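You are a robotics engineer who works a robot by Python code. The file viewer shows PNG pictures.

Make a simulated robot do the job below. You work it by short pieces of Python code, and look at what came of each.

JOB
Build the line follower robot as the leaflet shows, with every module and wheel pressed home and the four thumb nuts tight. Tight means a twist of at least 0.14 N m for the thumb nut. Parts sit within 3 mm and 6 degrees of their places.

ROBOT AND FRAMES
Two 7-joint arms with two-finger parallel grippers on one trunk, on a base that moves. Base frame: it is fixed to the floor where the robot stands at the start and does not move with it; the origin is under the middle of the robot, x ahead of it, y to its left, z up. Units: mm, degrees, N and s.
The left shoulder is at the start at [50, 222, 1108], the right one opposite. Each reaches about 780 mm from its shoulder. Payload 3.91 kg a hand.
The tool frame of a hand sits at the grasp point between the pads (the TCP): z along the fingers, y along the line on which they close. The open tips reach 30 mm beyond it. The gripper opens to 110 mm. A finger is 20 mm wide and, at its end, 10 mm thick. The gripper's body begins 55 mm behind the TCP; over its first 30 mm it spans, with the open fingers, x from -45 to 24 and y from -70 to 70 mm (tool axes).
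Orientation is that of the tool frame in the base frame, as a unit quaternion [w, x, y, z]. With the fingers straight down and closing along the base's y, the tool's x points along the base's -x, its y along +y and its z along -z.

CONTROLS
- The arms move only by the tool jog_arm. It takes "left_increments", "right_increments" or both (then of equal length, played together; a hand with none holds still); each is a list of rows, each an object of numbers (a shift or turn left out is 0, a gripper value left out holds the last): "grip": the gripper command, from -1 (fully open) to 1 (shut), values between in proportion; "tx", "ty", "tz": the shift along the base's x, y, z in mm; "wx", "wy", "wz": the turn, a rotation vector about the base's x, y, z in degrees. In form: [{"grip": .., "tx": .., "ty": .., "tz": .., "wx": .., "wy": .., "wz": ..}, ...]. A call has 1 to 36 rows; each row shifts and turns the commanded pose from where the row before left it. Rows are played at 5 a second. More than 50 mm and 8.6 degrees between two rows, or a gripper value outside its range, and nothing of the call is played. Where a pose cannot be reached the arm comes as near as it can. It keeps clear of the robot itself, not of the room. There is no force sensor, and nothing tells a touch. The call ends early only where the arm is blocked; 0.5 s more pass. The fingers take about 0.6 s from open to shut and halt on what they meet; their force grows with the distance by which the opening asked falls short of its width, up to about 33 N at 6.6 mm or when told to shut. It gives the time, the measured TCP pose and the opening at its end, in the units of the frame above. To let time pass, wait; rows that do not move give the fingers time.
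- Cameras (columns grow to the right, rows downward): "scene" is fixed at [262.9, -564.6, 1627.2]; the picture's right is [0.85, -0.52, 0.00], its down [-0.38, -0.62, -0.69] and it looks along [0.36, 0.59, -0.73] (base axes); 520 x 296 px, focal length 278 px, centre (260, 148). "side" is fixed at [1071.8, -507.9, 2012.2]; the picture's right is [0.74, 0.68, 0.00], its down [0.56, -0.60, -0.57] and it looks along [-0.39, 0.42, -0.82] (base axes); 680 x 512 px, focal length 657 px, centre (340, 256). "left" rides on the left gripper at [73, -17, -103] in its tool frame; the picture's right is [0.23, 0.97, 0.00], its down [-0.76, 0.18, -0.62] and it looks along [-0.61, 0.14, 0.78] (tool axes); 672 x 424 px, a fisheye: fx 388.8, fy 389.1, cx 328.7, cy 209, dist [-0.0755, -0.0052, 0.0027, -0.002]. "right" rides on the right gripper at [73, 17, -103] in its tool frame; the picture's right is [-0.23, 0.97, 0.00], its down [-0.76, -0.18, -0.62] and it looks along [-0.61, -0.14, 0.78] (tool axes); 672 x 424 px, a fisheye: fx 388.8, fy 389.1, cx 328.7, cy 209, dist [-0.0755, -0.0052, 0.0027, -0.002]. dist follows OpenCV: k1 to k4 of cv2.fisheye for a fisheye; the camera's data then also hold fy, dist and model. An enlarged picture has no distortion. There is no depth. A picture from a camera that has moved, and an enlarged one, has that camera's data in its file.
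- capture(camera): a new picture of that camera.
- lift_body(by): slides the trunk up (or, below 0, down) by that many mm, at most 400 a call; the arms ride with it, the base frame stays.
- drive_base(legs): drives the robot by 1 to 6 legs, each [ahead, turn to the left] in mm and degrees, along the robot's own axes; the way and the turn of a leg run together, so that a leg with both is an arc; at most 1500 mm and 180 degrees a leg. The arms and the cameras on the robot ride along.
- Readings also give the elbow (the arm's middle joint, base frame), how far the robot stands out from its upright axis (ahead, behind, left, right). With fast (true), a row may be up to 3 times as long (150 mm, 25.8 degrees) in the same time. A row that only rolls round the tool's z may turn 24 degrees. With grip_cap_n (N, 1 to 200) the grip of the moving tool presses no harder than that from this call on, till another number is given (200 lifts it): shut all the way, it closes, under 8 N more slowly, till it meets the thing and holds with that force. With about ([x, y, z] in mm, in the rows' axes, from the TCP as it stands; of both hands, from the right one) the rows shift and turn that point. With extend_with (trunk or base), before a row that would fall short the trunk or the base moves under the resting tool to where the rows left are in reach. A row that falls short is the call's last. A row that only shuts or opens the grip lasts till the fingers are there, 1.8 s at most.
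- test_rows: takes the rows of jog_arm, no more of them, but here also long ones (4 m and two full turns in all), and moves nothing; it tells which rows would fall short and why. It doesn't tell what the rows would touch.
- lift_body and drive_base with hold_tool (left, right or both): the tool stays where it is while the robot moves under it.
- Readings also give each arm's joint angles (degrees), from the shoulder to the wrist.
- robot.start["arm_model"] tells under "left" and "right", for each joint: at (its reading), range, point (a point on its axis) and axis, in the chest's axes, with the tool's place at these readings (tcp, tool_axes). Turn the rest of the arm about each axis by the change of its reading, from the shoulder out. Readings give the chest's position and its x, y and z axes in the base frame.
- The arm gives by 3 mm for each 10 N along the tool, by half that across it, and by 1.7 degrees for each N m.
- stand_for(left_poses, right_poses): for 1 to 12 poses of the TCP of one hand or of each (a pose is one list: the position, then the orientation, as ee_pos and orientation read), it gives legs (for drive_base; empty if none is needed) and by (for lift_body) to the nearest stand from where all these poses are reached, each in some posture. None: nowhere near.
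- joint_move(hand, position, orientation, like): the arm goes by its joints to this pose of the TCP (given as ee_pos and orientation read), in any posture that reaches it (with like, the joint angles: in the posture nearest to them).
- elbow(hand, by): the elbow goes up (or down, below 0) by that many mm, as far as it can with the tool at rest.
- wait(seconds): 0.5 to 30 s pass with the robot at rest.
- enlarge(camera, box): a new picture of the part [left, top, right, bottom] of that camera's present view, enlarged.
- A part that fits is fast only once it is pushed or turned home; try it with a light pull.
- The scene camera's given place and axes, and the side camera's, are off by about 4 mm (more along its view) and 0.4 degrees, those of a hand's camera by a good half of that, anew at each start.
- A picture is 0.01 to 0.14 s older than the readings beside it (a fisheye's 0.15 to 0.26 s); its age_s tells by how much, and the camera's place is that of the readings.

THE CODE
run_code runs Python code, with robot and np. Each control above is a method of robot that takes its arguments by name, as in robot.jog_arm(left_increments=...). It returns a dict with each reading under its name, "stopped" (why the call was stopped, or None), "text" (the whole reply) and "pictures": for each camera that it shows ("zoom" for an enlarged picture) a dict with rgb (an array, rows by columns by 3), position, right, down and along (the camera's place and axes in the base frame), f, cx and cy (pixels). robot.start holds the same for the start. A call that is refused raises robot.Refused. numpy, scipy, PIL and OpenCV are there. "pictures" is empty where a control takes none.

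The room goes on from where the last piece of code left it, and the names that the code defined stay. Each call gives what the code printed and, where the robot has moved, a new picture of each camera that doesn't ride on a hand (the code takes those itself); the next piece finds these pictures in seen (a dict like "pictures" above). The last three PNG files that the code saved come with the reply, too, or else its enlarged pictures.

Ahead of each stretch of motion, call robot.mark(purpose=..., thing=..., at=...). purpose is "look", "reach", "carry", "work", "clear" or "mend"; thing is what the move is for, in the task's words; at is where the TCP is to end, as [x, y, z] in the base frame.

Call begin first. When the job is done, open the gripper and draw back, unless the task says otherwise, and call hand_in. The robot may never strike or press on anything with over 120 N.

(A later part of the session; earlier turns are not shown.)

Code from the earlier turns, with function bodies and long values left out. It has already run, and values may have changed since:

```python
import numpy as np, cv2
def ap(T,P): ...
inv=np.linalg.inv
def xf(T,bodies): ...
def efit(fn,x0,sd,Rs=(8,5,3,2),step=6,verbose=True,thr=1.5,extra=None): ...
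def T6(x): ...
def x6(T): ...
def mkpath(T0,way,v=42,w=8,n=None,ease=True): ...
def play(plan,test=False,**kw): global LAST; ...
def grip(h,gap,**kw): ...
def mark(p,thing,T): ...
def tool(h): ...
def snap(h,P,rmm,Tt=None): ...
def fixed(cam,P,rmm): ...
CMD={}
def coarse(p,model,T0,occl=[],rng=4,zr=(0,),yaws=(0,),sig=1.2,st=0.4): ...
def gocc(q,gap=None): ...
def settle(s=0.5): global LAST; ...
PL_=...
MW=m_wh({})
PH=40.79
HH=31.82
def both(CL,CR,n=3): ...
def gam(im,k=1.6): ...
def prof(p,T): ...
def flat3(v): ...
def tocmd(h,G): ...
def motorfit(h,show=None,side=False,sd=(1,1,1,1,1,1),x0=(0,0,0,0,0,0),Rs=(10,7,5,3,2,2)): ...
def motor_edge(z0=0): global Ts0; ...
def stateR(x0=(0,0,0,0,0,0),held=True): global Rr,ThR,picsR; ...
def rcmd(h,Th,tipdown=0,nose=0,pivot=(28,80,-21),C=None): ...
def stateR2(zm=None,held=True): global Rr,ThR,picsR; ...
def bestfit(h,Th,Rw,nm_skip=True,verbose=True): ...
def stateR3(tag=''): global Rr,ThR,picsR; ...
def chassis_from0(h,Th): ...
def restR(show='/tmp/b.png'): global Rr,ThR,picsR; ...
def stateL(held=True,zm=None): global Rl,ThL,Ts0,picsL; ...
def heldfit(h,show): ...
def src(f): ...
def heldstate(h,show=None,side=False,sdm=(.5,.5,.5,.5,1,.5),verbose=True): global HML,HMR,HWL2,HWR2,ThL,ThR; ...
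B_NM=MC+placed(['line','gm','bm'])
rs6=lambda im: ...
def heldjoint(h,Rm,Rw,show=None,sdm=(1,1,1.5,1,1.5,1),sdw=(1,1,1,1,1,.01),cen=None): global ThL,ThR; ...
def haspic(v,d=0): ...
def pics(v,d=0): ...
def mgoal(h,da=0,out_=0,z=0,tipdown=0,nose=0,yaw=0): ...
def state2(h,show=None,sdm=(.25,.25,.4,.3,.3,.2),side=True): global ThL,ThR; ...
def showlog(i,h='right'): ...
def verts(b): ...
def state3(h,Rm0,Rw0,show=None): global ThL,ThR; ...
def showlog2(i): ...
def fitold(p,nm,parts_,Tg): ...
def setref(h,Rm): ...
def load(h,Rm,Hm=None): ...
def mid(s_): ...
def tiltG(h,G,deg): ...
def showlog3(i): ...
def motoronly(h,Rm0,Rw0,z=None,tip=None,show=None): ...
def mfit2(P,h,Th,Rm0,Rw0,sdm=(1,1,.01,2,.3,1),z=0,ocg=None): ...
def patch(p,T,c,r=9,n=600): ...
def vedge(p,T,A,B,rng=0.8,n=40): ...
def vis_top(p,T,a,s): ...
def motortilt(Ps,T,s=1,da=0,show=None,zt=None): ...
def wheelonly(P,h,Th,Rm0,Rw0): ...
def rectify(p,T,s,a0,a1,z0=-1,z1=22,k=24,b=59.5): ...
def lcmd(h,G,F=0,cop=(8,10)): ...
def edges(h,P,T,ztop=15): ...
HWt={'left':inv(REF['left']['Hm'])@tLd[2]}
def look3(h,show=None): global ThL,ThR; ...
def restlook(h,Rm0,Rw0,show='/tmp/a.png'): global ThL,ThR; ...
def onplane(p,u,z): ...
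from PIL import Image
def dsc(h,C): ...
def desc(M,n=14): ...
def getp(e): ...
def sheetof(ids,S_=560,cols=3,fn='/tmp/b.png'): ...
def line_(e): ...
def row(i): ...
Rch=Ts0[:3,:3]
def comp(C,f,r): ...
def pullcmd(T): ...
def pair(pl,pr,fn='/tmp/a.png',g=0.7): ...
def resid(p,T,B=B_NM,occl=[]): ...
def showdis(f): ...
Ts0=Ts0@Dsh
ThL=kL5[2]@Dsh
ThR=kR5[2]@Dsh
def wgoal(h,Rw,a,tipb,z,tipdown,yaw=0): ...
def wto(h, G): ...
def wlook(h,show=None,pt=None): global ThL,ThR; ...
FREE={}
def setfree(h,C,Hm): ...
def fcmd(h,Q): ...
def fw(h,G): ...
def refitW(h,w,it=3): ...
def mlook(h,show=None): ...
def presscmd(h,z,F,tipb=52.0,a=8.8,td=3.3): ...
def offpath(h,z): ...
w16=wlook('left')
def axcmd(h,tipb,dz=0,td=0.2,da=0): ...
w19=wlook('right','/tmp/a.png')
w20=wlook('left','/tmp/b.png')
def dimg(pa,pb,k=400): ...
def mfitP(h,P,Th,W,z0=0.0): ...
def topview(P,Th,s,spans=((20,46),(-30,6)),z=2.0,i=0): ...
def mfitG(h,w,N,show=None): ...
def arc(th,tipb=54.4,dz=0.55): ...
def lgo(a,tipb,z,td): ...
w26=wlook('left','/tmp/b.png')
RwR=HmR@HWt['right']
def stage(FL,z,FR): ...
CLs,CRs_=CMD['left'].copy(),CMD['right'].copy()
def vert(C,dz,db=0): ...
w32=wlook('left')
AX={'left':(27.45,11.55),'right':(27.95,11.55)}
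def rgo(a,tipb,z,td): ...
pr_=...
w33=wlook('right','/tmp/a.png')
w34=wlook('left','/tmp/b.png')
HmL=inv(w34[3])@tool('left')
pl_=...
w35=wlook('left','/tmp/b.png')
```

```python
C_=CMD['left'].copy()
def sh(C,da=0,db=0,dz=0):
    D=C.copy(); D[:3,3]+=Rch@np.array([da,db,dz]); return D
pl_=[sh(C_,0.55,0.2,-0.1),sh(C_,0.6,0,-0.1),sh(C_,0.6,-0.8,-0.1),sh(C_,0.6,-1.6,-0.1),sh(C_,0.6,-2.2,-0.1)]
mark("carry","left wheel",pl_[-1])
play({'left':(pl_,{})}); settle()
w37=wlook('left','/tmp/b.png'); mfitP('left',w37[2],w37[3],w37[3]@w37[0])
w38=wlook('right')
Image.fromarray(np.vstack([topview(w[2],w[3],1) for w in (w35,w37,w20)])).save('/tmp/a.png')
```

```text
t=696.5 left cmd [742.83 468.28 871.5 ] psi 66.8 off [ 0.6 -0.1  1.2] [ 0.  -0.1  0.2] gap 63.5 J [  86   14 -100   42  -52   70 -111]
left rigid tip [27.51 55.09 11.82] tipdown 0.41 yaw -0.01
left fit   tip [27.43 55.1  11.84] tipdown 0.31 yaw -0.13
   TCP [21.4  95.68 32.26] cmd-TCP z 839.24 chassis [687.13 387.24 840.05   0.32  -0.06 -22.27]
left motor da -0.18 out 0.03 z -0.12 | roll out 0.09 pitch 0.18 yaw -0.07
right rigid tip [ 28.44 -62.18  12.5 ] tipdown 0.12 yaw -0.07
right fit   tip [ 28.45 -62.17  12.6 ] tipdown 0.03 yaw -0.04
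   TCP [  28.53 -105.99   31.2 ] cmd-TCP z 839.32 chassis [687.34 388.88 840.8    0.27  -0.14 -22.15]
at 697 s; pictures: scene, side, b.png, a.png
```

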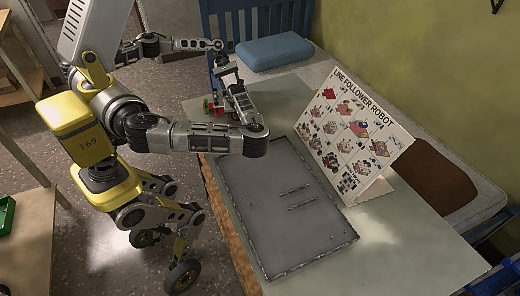

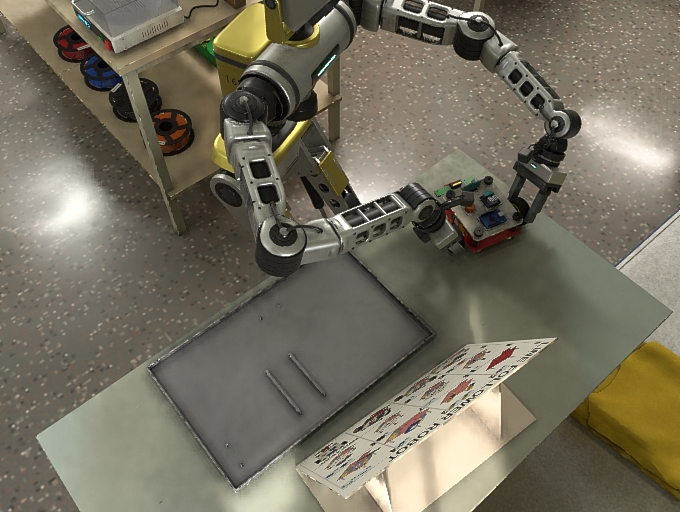

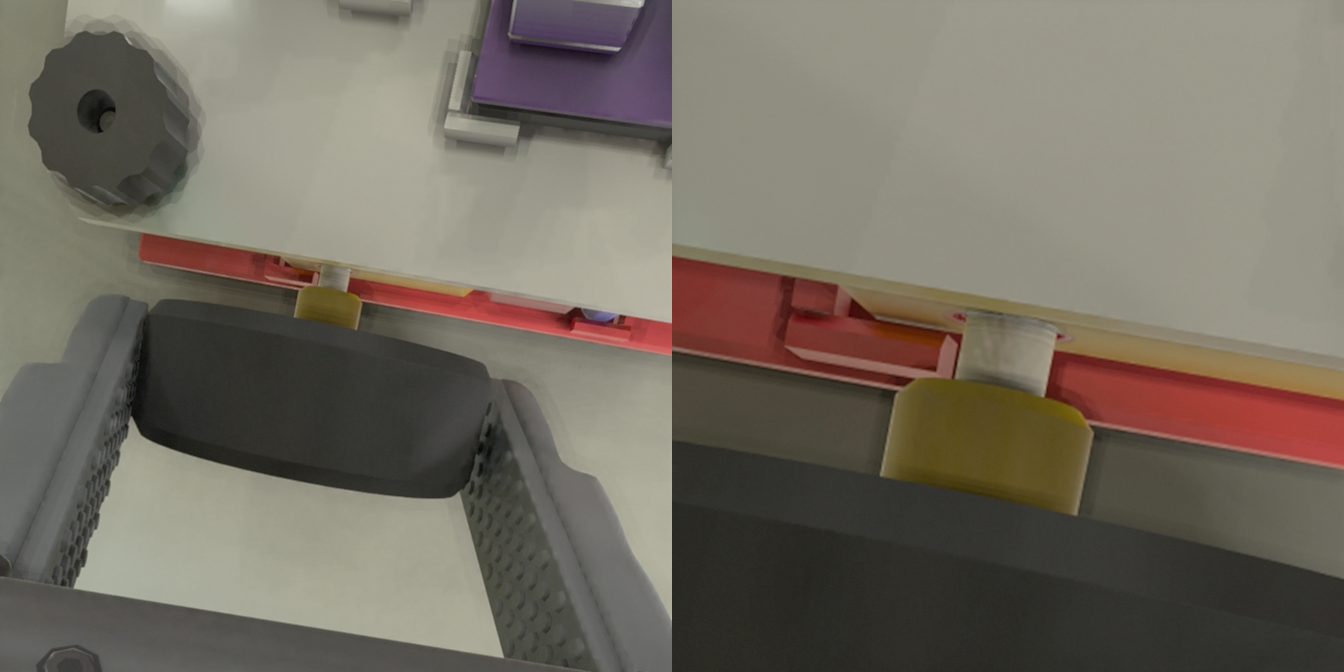

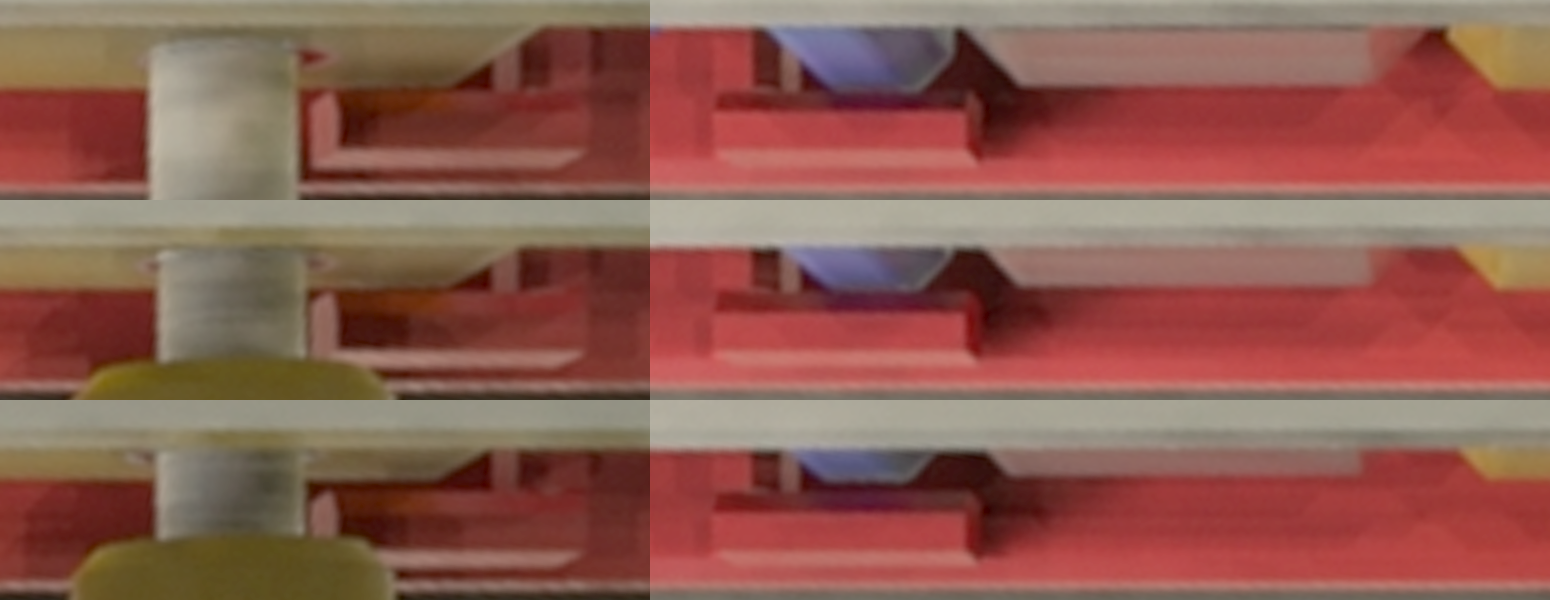

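```python
grip('left',0,grip_cap_n=3)
HmR=inv(w38[3])@tool('right'); setfree('right',CMD['right'],HmR); RwR=HmR@HWt['right']
pr_=[rgo(27.9,61.3,11.7,0.2),rgo(27.8,60.3,11.5,0.2)]
mark("carry","right wheel",pr_[-1])
play({'right':(pr_,{})}); settle()
w39=wlook('right','/tmp/b.png'); w40=wlook('left')
Image.fromarray(np.vstack([topview(w39[2],w39[3],-1,z=11),topview(w19[2],w19[3],-1,z=11),topview(w40[2],w40[3],1)])).save('/tmp/a.png')
```

```text
t=697.4 left cmd [742.83 468.28 871.5 ] psi 66.8 off [ 0.6 -0.2  1.2] [ 0.2 -0.1  0.2] gap 64.4 J [  86   14 -100   43  -52   70 -111]
 t=698.4 right cmd [673.9  280.63 869.59] psi -112.8 off [-1.4 -1.4  1.5] [-0.4 -0.5  0.3] gap 63.2 J [  81   48  -94  108 -104   52    9]
right rigid tip [ 28.1  -61.38  12.33] tipdown 0.22 yaw 0.02
right fit   tip [ 28.12 -61.37  12.46] tipdown 0.15 yaw 0.05
   TCP [  28.06 -105.16   31.11] cmd-TCP z 838.48 chassis [687.22 387.9  840.44   0.28  -0.14 -22.21]
left rigid tip [27.53 54.9  11.89] tipdown 0.27 yaw 0.07
left fit   tip [27.46 54.91 11.9 ] tipdown 0.24 yaw -0.04
   TCP [21.35 95.53 32.23] cmd-TCP z 839.27 chassis [687.53 387.2  839.53   0.36  -0.08 -22.28]
at 699 s; pictures: scene, side, b.png, a.png
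```

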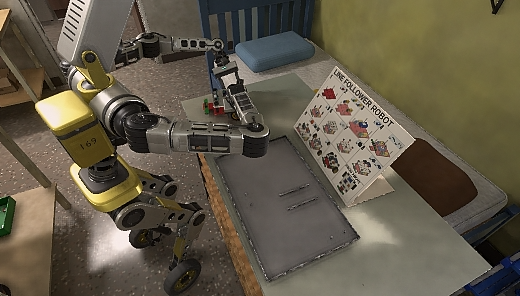

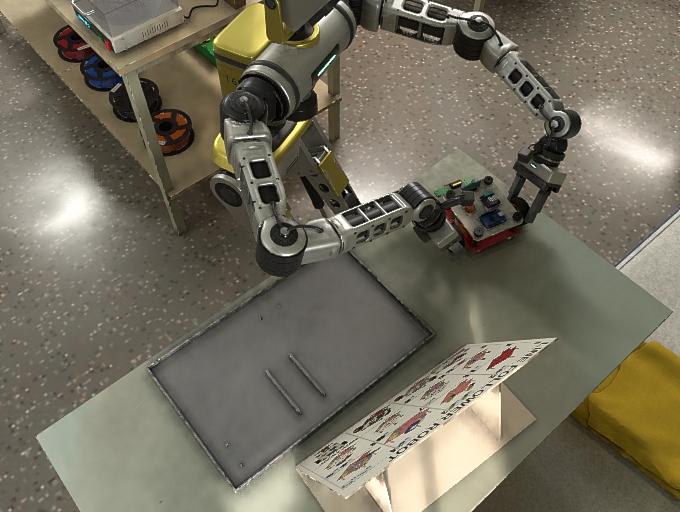

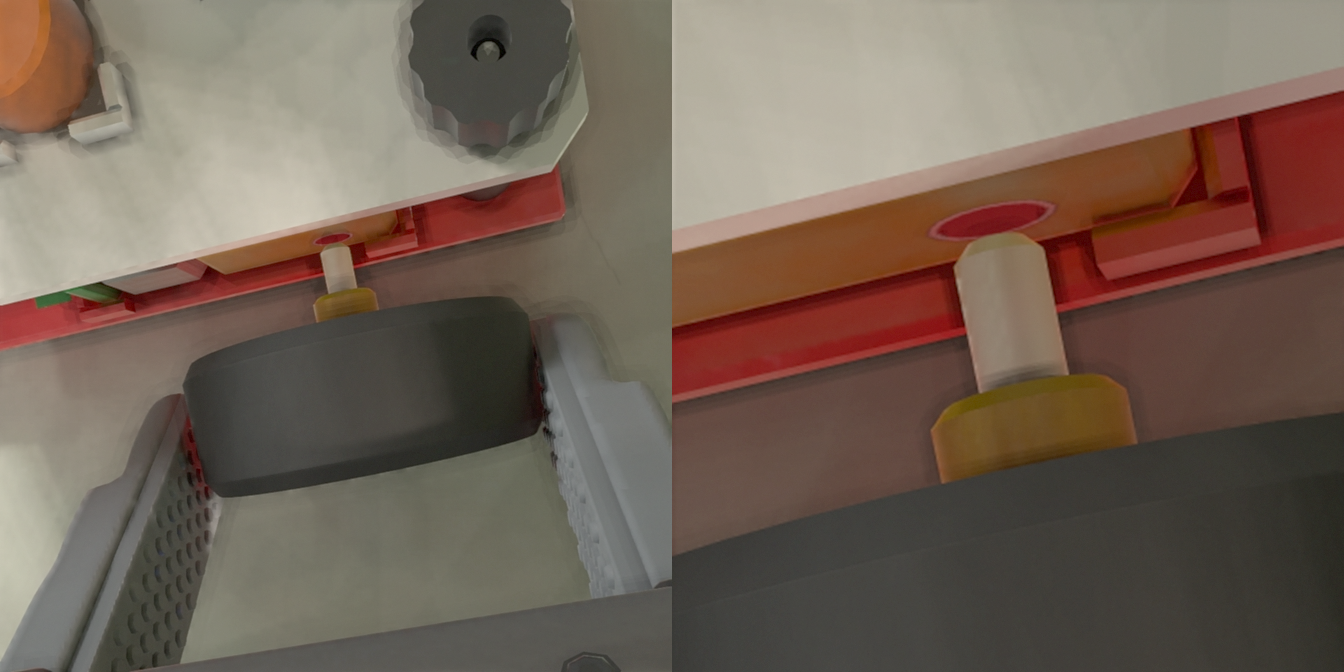

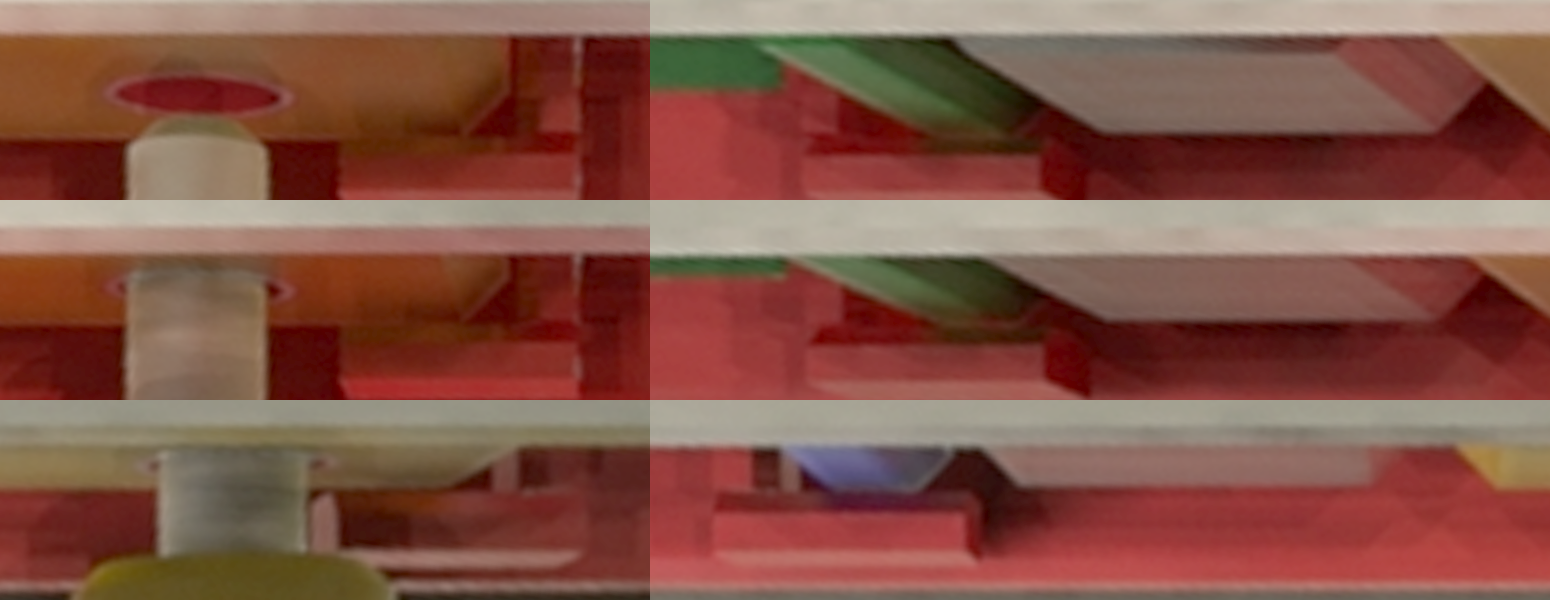

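```python
C_=CMD['right'].copy()
# unloaded reference: same pose, command raised so that the tyre just touches
HmR=inv(w39[3])@tool('right'); Cf=sh(C_,0,0,1.3); setfree('right',Cf,HmR); RwR=HmR@HWt['right']
pr_=[rgo(28.1,b,12.15,0.9) for b in (61.0,60.2,59.2,58.2,57.2,56.2)]
mark("carry","right wheel",pr_[-1])
play({'right':(pr_,{})}); settle()
w41=wlook('right','/tmp/b.png'); w42=wlook('left')
mfitP('left',w42[2],w42[3],w42[3]@w42[1]); mfitP('right',w41[2],w41[3],w41[3]@w41[1])
Image.fromarray(np.vstack([topview(w39[2],w39[3],-1),topview(w41[2],w41[3],-1),topview(w40[2],w40[3],1),topview(w42[2],w42[3],1)])).save('/tmp/a.png')
```

```text
t=700.4 right cmd [675.96 285.62 871.24] psi -112.8 off [-0.8 -1.3 -0.6] [-0.5 -0.4  0.3] gap 63.2 J [  81   47  -93  107 -104   53   10]
right rigid tip [ 27.81 -57.95  11.99] tipdown 0.87 yaw 0.23
right fit   tip [ 27.83 -57.93  12.12] tipdown 0.80 yaw 0.27
   TCP [  27.64 -101.5    31.27] cmd-TCP z 839.97 chassis [687.56 389.3  839.92   0.27  -0.14 -22.05]
left rigid tip [27.79 53.84 11.9 ] tipdown 0.28 yaw -0.15
left fit   tip [27.7  53.86 11.93] tipdown 0.25 yaw -0.27
   TCP [21.8  94.49 32.25] cmd-TCP z 839.25 chassis [687.64 388.21 839.51   0.35  -0.12 -22.07]
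left motor da -0.20 out -0.01 z -0.29 | roll out 0.54 pitch -0.12 yaw -0.03
right motor da -0.04 out 0.05 z -0.09 | roll out -0.50 pitch -0.09 yaw -0.09
at 701 s; pictures: scene, side, b.png, a.png
```

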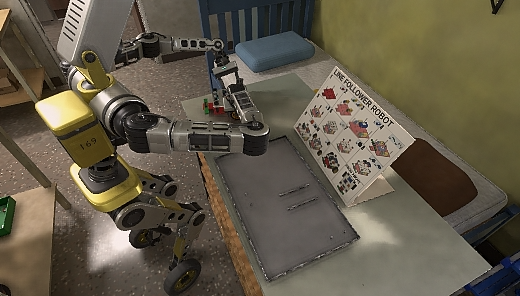

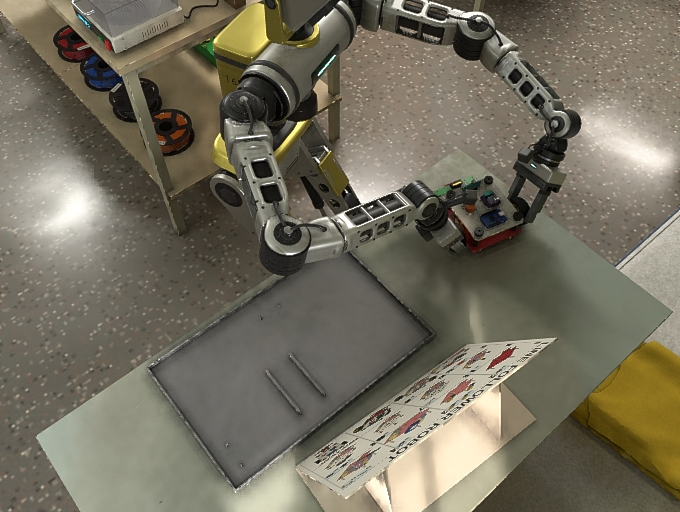

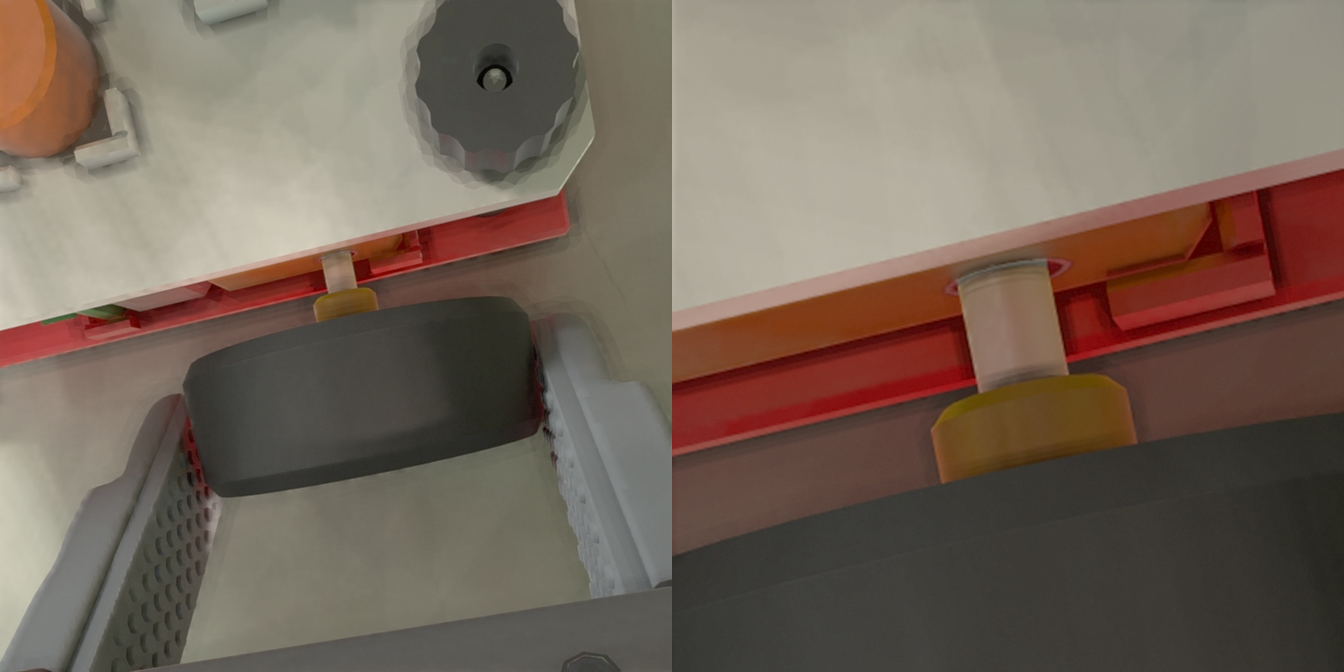

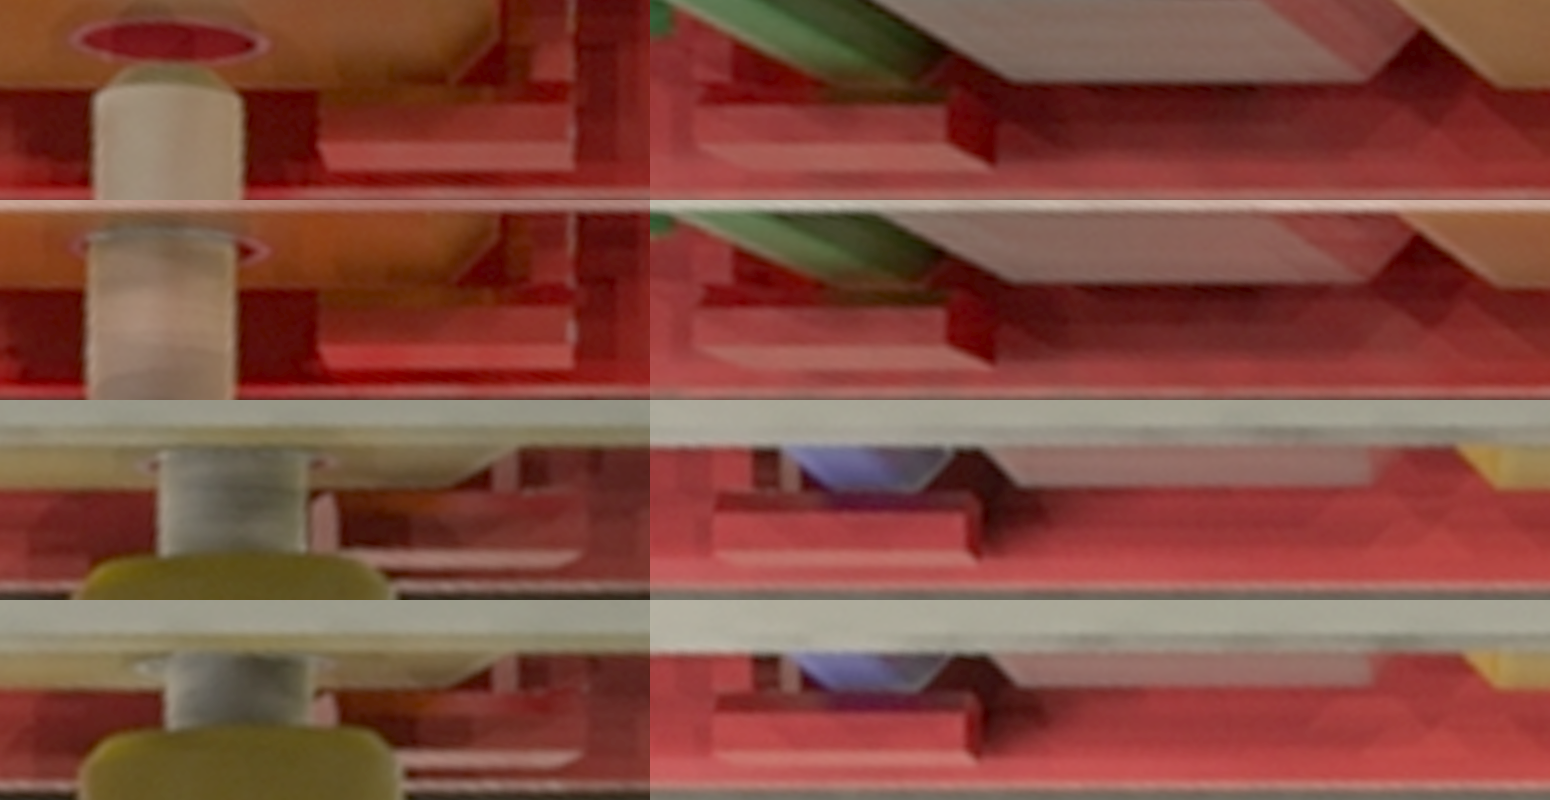

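```python
C_=CMD['right'].copy()
pr_=[sh(C_,0.55,-0.3,-0.1),sh(C_,0.6,0,-0.1),sh(C_,0.6,0.8,-0.1),sh(C_,0.6,1.6,-0.1),sh(C_,0.6,2.4,-0.1)]
mark("carry","right wheel",pr_[-1])
play({'right':(pr_,{})}); settle()
w43=wlook('right','/tmp/b.png'); w44=wlook('left')
mfitP('left',w44[2],w44[3],w44[3]@w44[1]); mfitP('right',w43[2],w43[3],w43[3]@w43[1])
Image.fromarray(np.vstack([topview(w41[2],w41[3],-1),topview(w43[2],w43[3],-1),topview(w42[2],w42[3],1),topview(w44[2],w44[3],1)])).save('/tmp/a.png')
```

```text
t=702.1 right cmd [677.44 287.61 871.15] psi -112.8 off [-2.3 -0.6  0.6] [-0.4 -0.5  0.2] gap 63.2 J [  81   46  -93  107 -103   53    9]
right rigid tip [ 28.22 -55.32  12.05] tipdown 0.80 yaw 0.12
right fit   tip [ 28.22 -55.3   12.14] tipdown 0.72 yaw 0.17
   TCP [ 28.17 -98.91  31.27] cmd-TCP z 839.88 chassis [687.14 389.7  840.98   0.23  -0.19 -22.03]
left rigid tip [27.81 53.81 11.92] tipdown 0.26 yaw -0.15
left fit   tip [27.72 53.82 11.93] tipdown 0.23 yaw -0.27
   TCP [21.8  94.47 32.26] cmd-TCP z 839.24 chassis [687.65 388.19 839.49   0.36  -0.11 -22.08]
left motor da -0.19 out 0.00 z -0.23 | roll out 0.44 pitch -0.06 yaw -0.03
right motor da -0.06 out -0.07 z -0.40 | roll out 0.50 pitch -0.01 yaw -0.09
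at 703 s; pictures: scene, side, b.png, a.png
```

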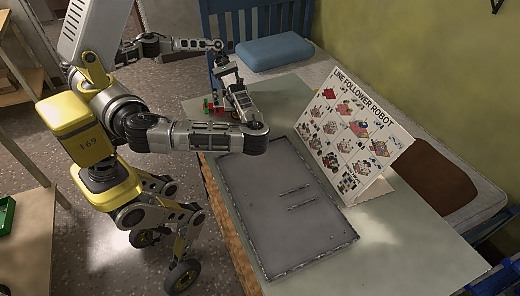

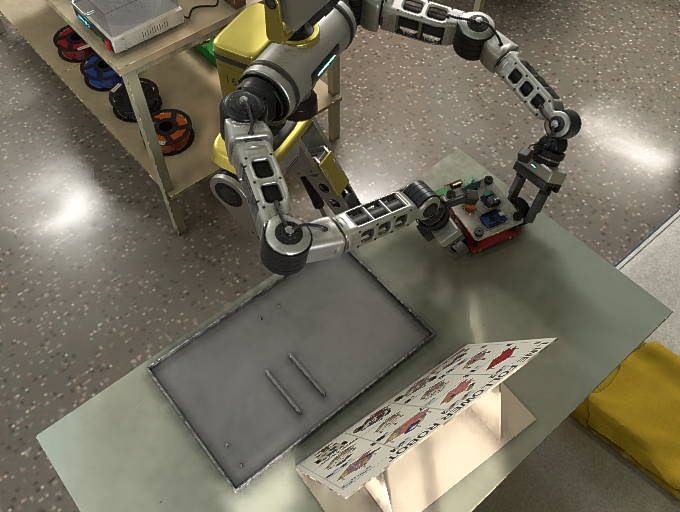

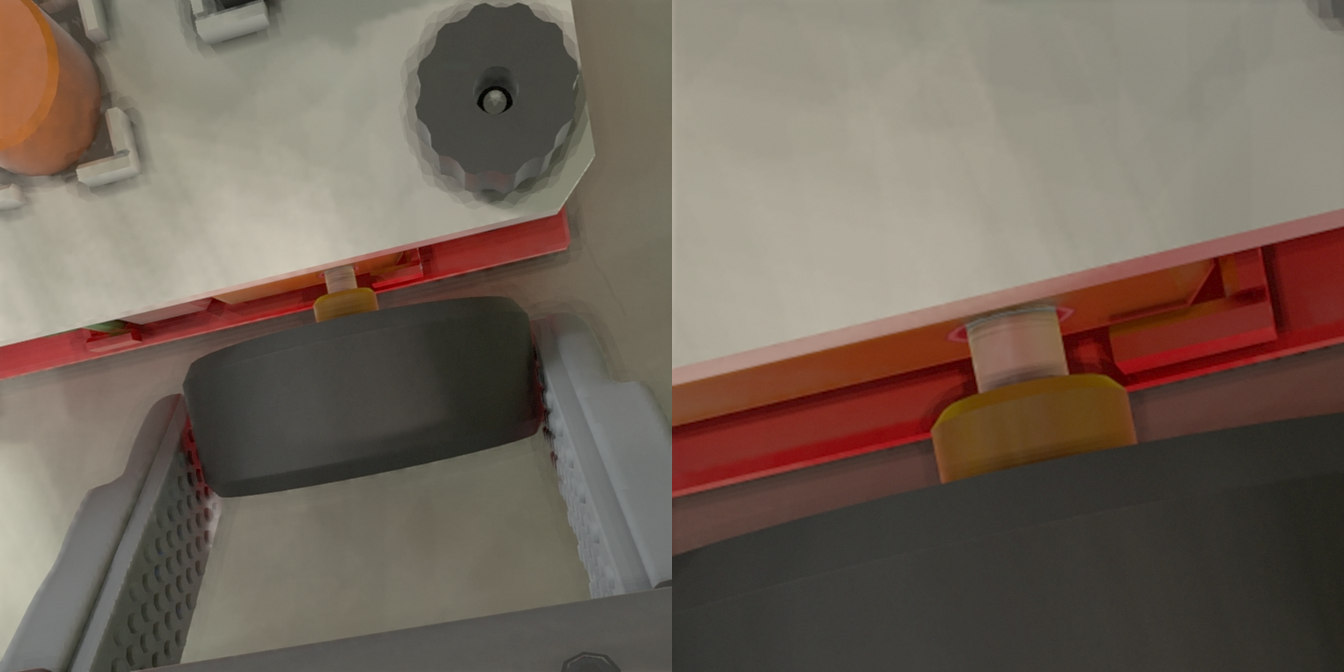

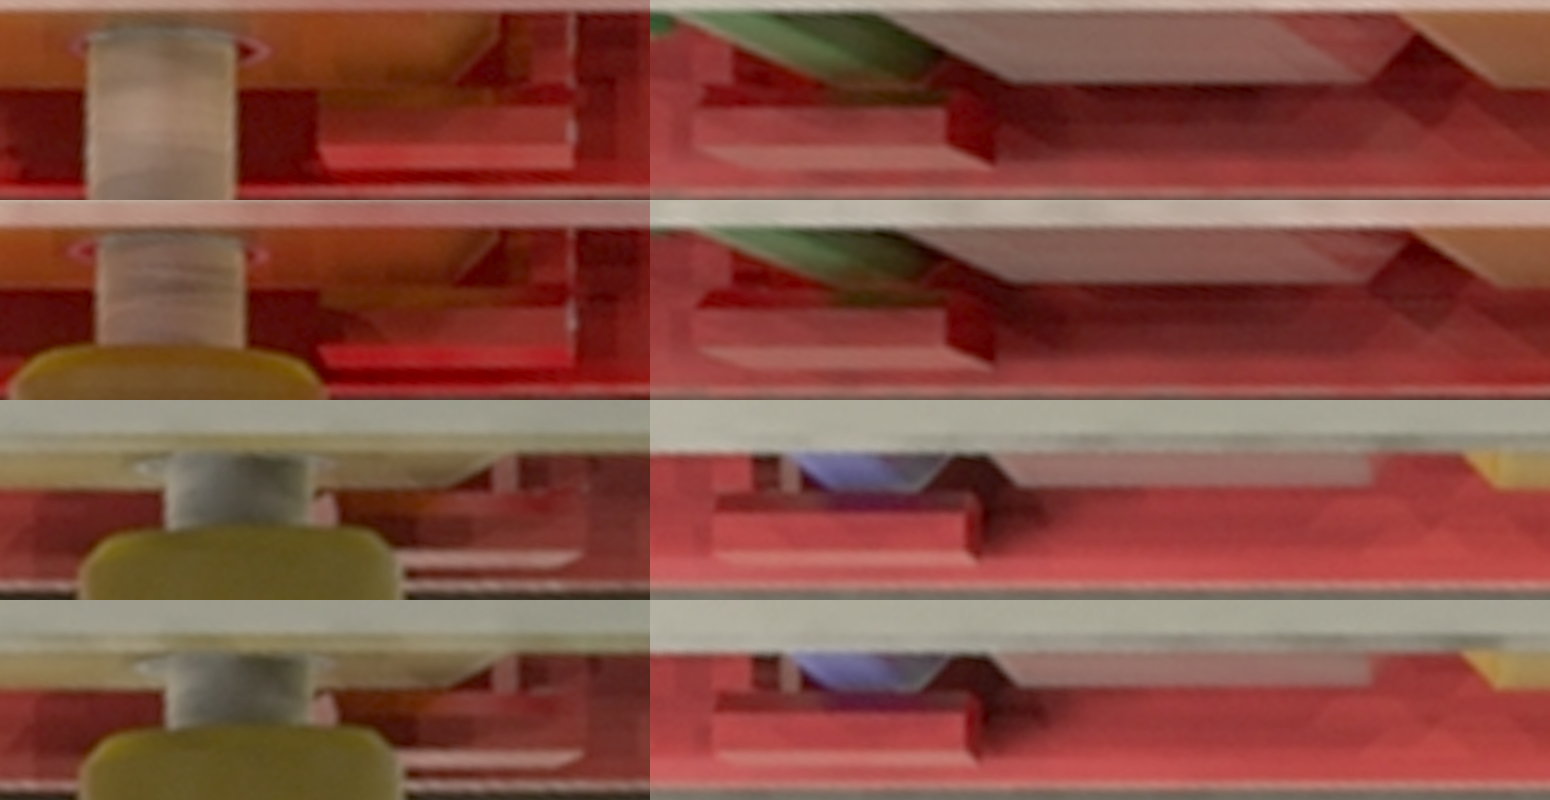

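```python
grip('right',0,grip_cap_n=3)
CL_,CR_=sh(CMD['left'],-0.1,-2.0,0.2),sh(CMD['right'],0,3.5,0)
mark("carry","wheels",CR_)
both(CL_,CR_,5)
w45=wlook('right','/tmp/b.png'); w46=wlook('left')
mfitP('left',w46[2],w46[3],w46[3]@w46[1]); mfitP('right',w45[2],w45[3],w45[3]@w45[1])
Image.fromarray(np.vstack([topview(w43[2],w43[3],-1),topview(w45[2],w45[3],-1),topview(w44[2],w44[3],1),topview(w46[2],w46[3],1)])).save('/tmp/a.png')
```

```text
t=703.1 right cmd [677.44 287.61 871.15] psi -112.8 off [-1.8 -0.4  0.6] [-0.3 -0.1  0.6] gap 64.0 J [  81   46  -93  107 -103   53    9]
 t=704.3 left cmd [741.97 466.47 871.69] psi 66.8 off [ 0.3 -0.4 -0.5] [ 0.  -0.1  0.2] gap 64.4 J [  86   13 -100   42  -52   70 -111]
 t=704.3 right cmd [678.77 290.85 871.16] psi -112.8 off [-0.5 -1.2 -2.1] [-0.4 -0.3  0.4] gap 64.0 J [  81   46  -93  106 -103   53    9]
right rigid tip [ 28.18 -52.17  12.  ] tipdown 0.88 yaw 0.04
right fit   tip [ 28.19 -52.15  12.  ] tipdown 0.83 yaw 0.02
   TCP [ 28.19 -95.73  31.28] cmd-TCP z 839.88 chassis [687.32 389.05 839.02   0.24  -0.16 -22.06]
left rigid tip [27.97 52.89 11.8 ] tipdown 0.35 yaw -0.06
left fit   tip [27.87 52.9  11.83] tipdown 0.32 yaw -0.18
   TCP [21.92 93.5  32.21] cmd-TCP z 839.48 chassis [687.02 387.32 839.1    0.3   -0.06 -22.13]
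left motor da -0.20 out -0.05 z -0.47 | roll out 0.80 pitch -0.29 yaw -0.01
right motor da -0.07 out -0.04 z -0.29 | roll out 0.44 pitch 0.01 yaw -0.04
at 705 s; pictures: scene, side, b.png, a.png
```

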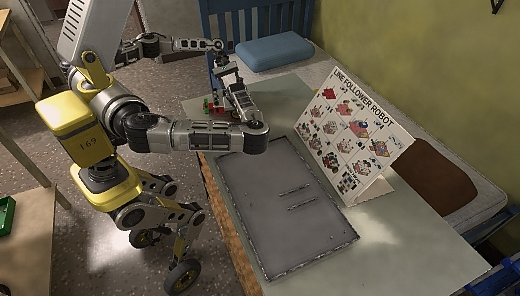

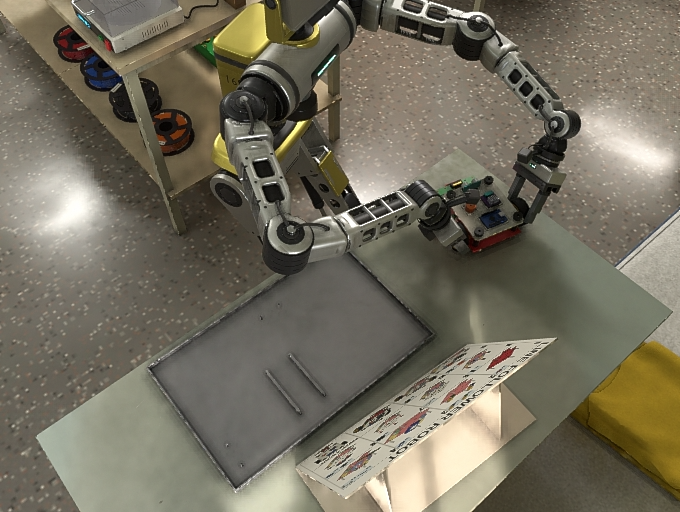

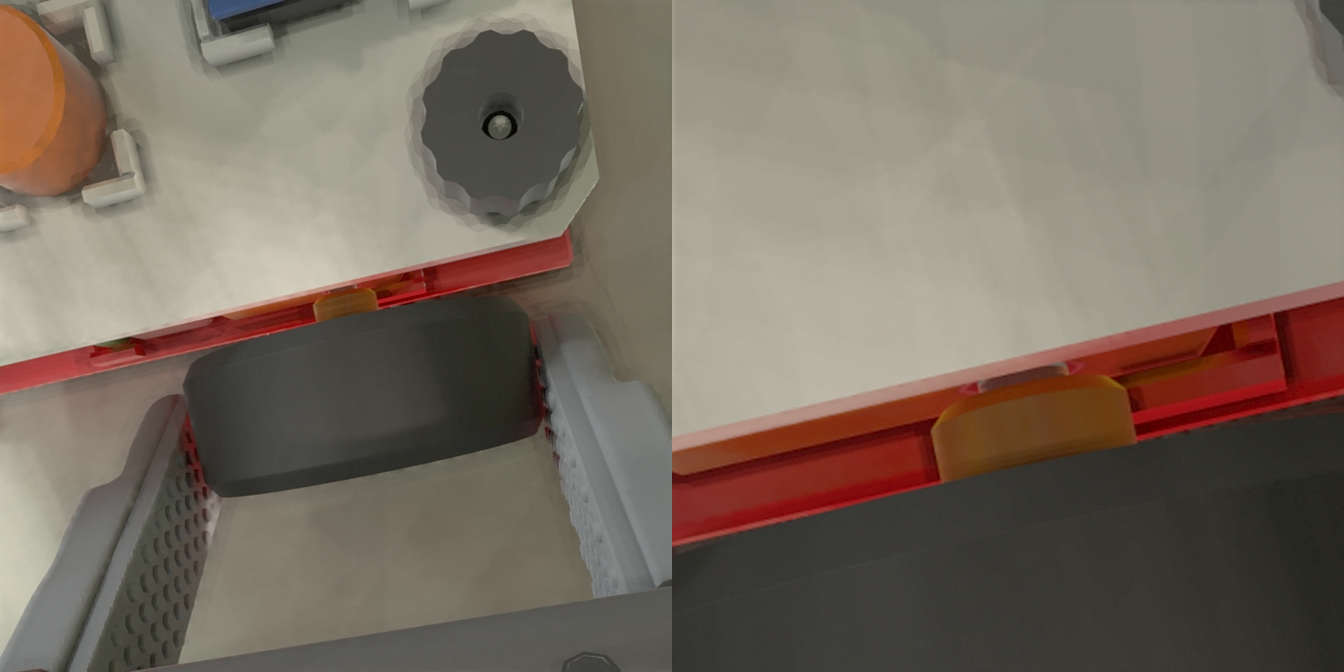

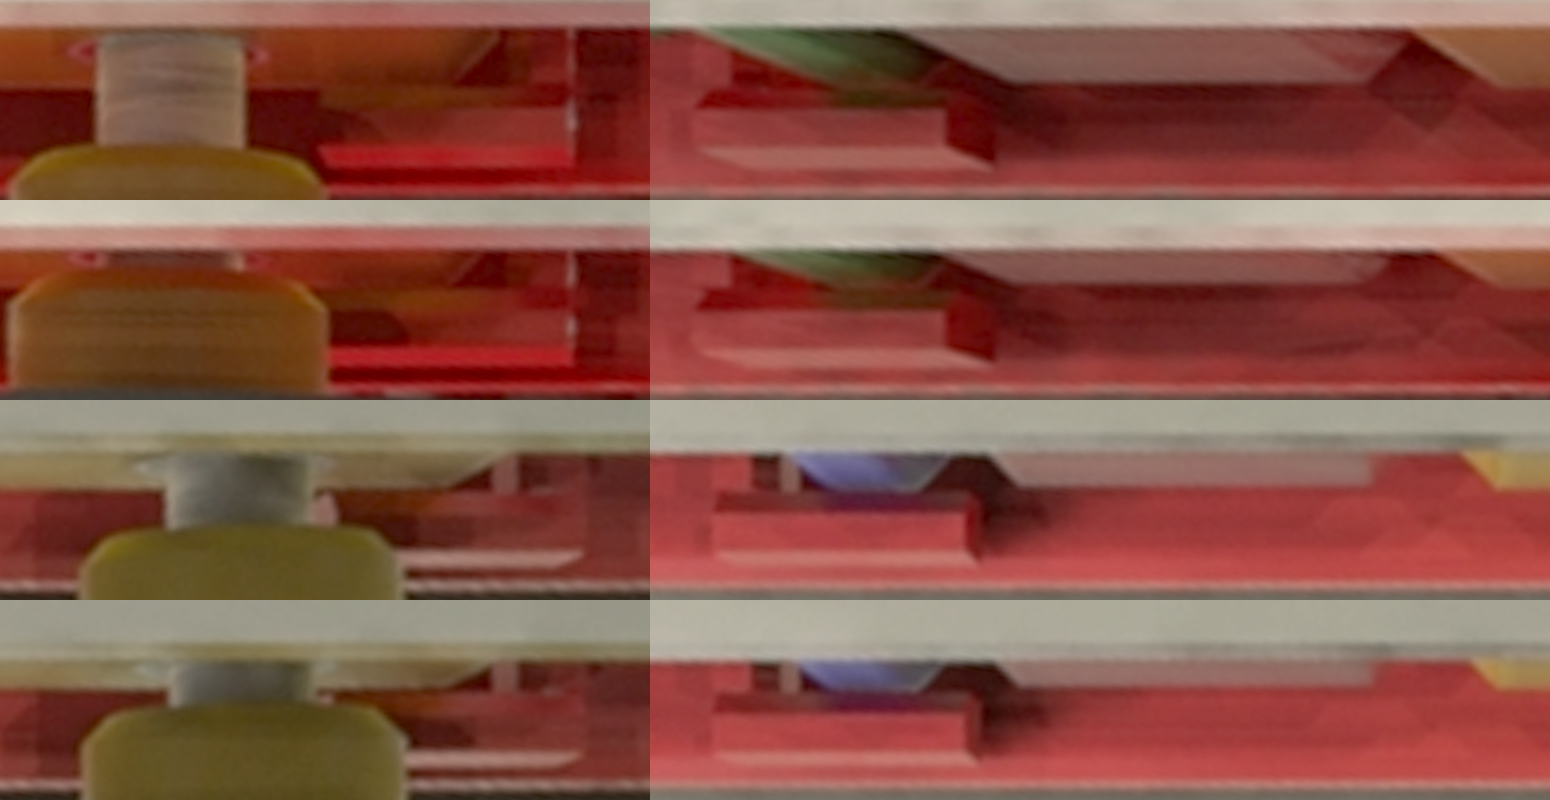

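```python
RW={'left':w46[1].copy(),'right':w45[1].copy()}
HmL=inv(w46[3])@tool('left'); HmR=inv(w45[3])@tool('right')
setfree('left',CMD['left'],HmL); setfree('right',CMD['right'],HmR)
CORN=np.array([10,0,30.])
def tipgoal(h,off,z=8.3,a=None):
    s=1 if h=='left' else -1
    Q=FREE[h][1].copy(); c=ap(RW[h],(0,0,0))
    Q[:3,3]+=np.array([c[0] if a is None else a,c[1]+s*off,z])-ap(Q,CORN)
    return Q
for h in ('left','right'):
    print(h,'face',ap(RW[h],(0,0,0)).round(1),'corner now',ap(FREE[h][1],CORN).round(1),'y',FREE[h][1][:3,1].round(3),'goal',tipgoal(h,2)[:3,3].round(1))
plan={}
for h in ('left','right'):
    s=1 if h=='left' else -1
    C0_=CMD[h]; Cb=fcmd(h,tipgoal(h,7,9.5)); Ce=fcmd(h,tipgoal(h,2.0))
    Ps=[C0_,C0_]+list(mkpath(C0_,[Cb],n=4))+[Cb,Cb,Cb]+list(mkpath(Cb,[Ce],n=2))
    plan[h]=(Ps,{0:72,6:0})
mark("reach","wheels: fingertips to the hubs",plan['right'][0][-1])
play(plan,test=True)
```

```text
left face [28.  93.7 12.1] corner now [28.1 70.5 11.4] y [-0.95  0.01 -0.3 ] goal [ 21.8 118.7  29.1]
right face [ 28.2 -92.9  12.6] corner now [ 28.3 -72.1  10.3] y [ 1.   -0.01 -0.  ] goal [  28.  -118.6   29.3]
11 rows: every row is in reach
at 705 s; pictures: scene, side
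```

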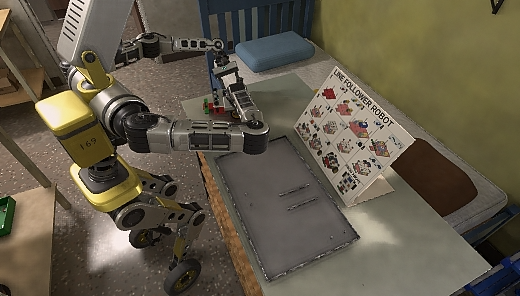

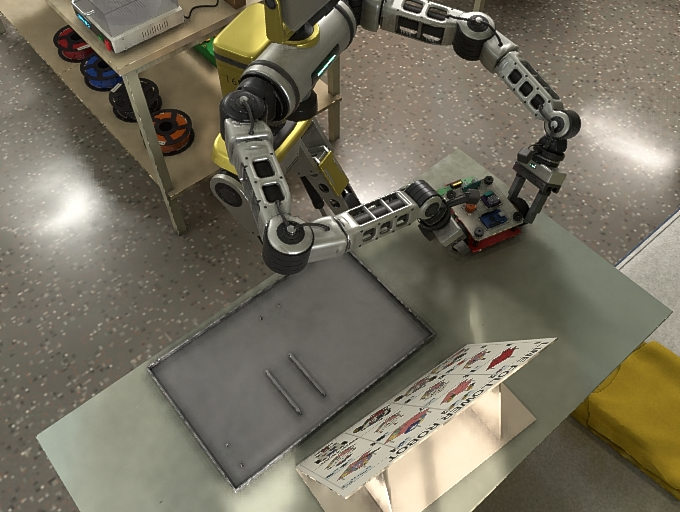

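```python
p1={};p2={}
for h in ('left','right'):
    C0_=CMD[h]; Cb=fcmd(h,tipgoal(h,6,9.3)); Ce=fcmd(h,tipgoal(h,2.0))
    p1[h]=([C0_,C0_,C0_]+list(mkpath(C0_,[Cb],n=4)),{0:73})
    p2[h]=([Cb,Cb]+list(mkpath(Cb,[Ce],n=2)),{0:0})
play(p1); play(p2,grip_cap_n=200); settle()
def rlook(h,show=None):
    """chassis, released wheel and motor from this hand's camera"""
    global ThL,ThR
    s=1 if h=='left' else -1
    Tt=tool(h); Th=ThL if s>0 else ThR; Rw=RW[h]; Mm=PL_['bm' if s>0 else 'gm'][1]; N=T6([8,s*49.96,0,0,0,0])
    P=[snap(h,ap(Th,(22,s*72,15)),55,Tt),snap(h,ap(Th,(28,s*62,10)),18,Tt),snap(h,ap(Th,(5,s*35,35)),78,Tt),snap(h,ap(Th,(-10,s*59,8)),22,Tt),snap(h,ap(Th,(28,s*94,10)),22,Tt)]
    oc=gocc(P[0])
    Th=coarse(P[2],B_NM,Th,oc+xf(Th@Rw,MW),3,(-1,0,1))
    def fn(x):
        T=Th@T6(x[:6]); B=xf(T,B_NM)+xf(T@Rw@T6(x[6:12]),MW)+xf(T@N@T6(x[12:]),Mm)+oc
        return [(p,B) for p in P[:4]]
    x=efit(fn,np.zeros(18),(2,2,2,0.4,0.4,0.6)+(0.4,0.4,1,1.5,1.5,0.01)+(0.6,0.6,0.5,1,0.7,0.6),Rs=(10,7,5,3,2,2),step=4,verbose=False)
    Th=Th@T6(x[:6]); R_=Rw@T6(x[6:12]); RW[h]=R_
    if s>0: ThL=Th
    else: ThR=Th
    Hm=inv(Th)@Tt; c=ap(Hm,CORN); f=ap(R_,(0,0,0))
    print(h,'wheel tip',ap(R_,(0,0,PH)).round(2),'hub gap %.2f'%(s*ap(R_,(0,0,HH))[1]-59.5),'tipdown %.2f yaw %.2f'%(-np.degrees(R_[2,2]),np.degrees(R_[0,2])),'| motor da %.2f out %.2f z %.2f roll %.2f yaw %.2f'%(x[12],s*x[13],x[14],-s*x[15],x[17]))
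    print('   corner',c.round(2),'off face %.2f'%(s*(c[1]-f[1])),'cmd-TCP',(Rch.T@(CMD[h][:3,3]-Ts0[:3,3])-Hm[:3,3]).round(2),'chassis',x6(Th))
    if show: Image.fromarray(np.hstack([gam(P[i]['rgb'],1.5) for i in (0,1,4)])).resize((1512,504)).save(show)
    return R_,Hm,P,Th
q1=rlook('left','/tmp/a.png'); q2=rlook('right','/tmp/b.png')
zs_n=fixed('side',ap(Ts0,(28,-75,10)),50); Image.fromarray(gam(zs_n['rgb'],1.5)).save('/tmp/s.png')
```

```text
t=706.9 left cmd [753.07 493.48 869.66] psi 66.8 off [0.6 0.  0.5] [ 0.  -0.1  0.2] gap 72.6 J [  84   10  -99   31  -52   75 -118]
 t=706.9 right cmd [668.39 266.11 870.13] psi -112.8 off [ 0.3 -0.1 -1.9] [-0.3 -0.4  0.4] gap 73.0 J [  81   51  -93  110 -104   52    8]
 t=709.0 left cmd [751.55 489.78 868.65] psi 66.8 off [1.6 1.3 0.4] [ 0.  -0.1  0.2] gap 0.2 J [  84   11  -99   33  -52   74 -117]
 t=709.0 right cmd [669.93 269.81 869.14] psi -112.8 off [-1.2  0.1 -0.2] [-0.4 -0.3  0.4] gap 0.0 J [  81   50  -93  110 -104   52    9]
left wheel tip [27.75 52.39 12.13] hub gap 1.86 tipdown -1.33 yaw -0.27 | motor da -0.08 out -0.02 z -0.21 roll 0.49 yaw -0.00
   corner [27.75 95.69  7.49] off face 2.52 cmd-TCP [-2.49  0.33 -0.65] chassis [687.44 388.66 839.43   0.38  -0.06 -22.23]
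right wheel tip [ 28.33 -51.9   12.46] hub gap 1.37 tipdown -0.54 yaw 0.39 | motor da 0.38 out 0.52 z 0.22 roll -1.16 yaw -0.51
   corner [ 28.29 -93.38   6.95] off face 0.69 cmd-TCP [-0.5   1.63  0.76] chassis [686.86 389.93 839.7    0.2   -0.14 -22.12]
at 710 s; pictures: scene, side, a.png, b.png, s.png
```

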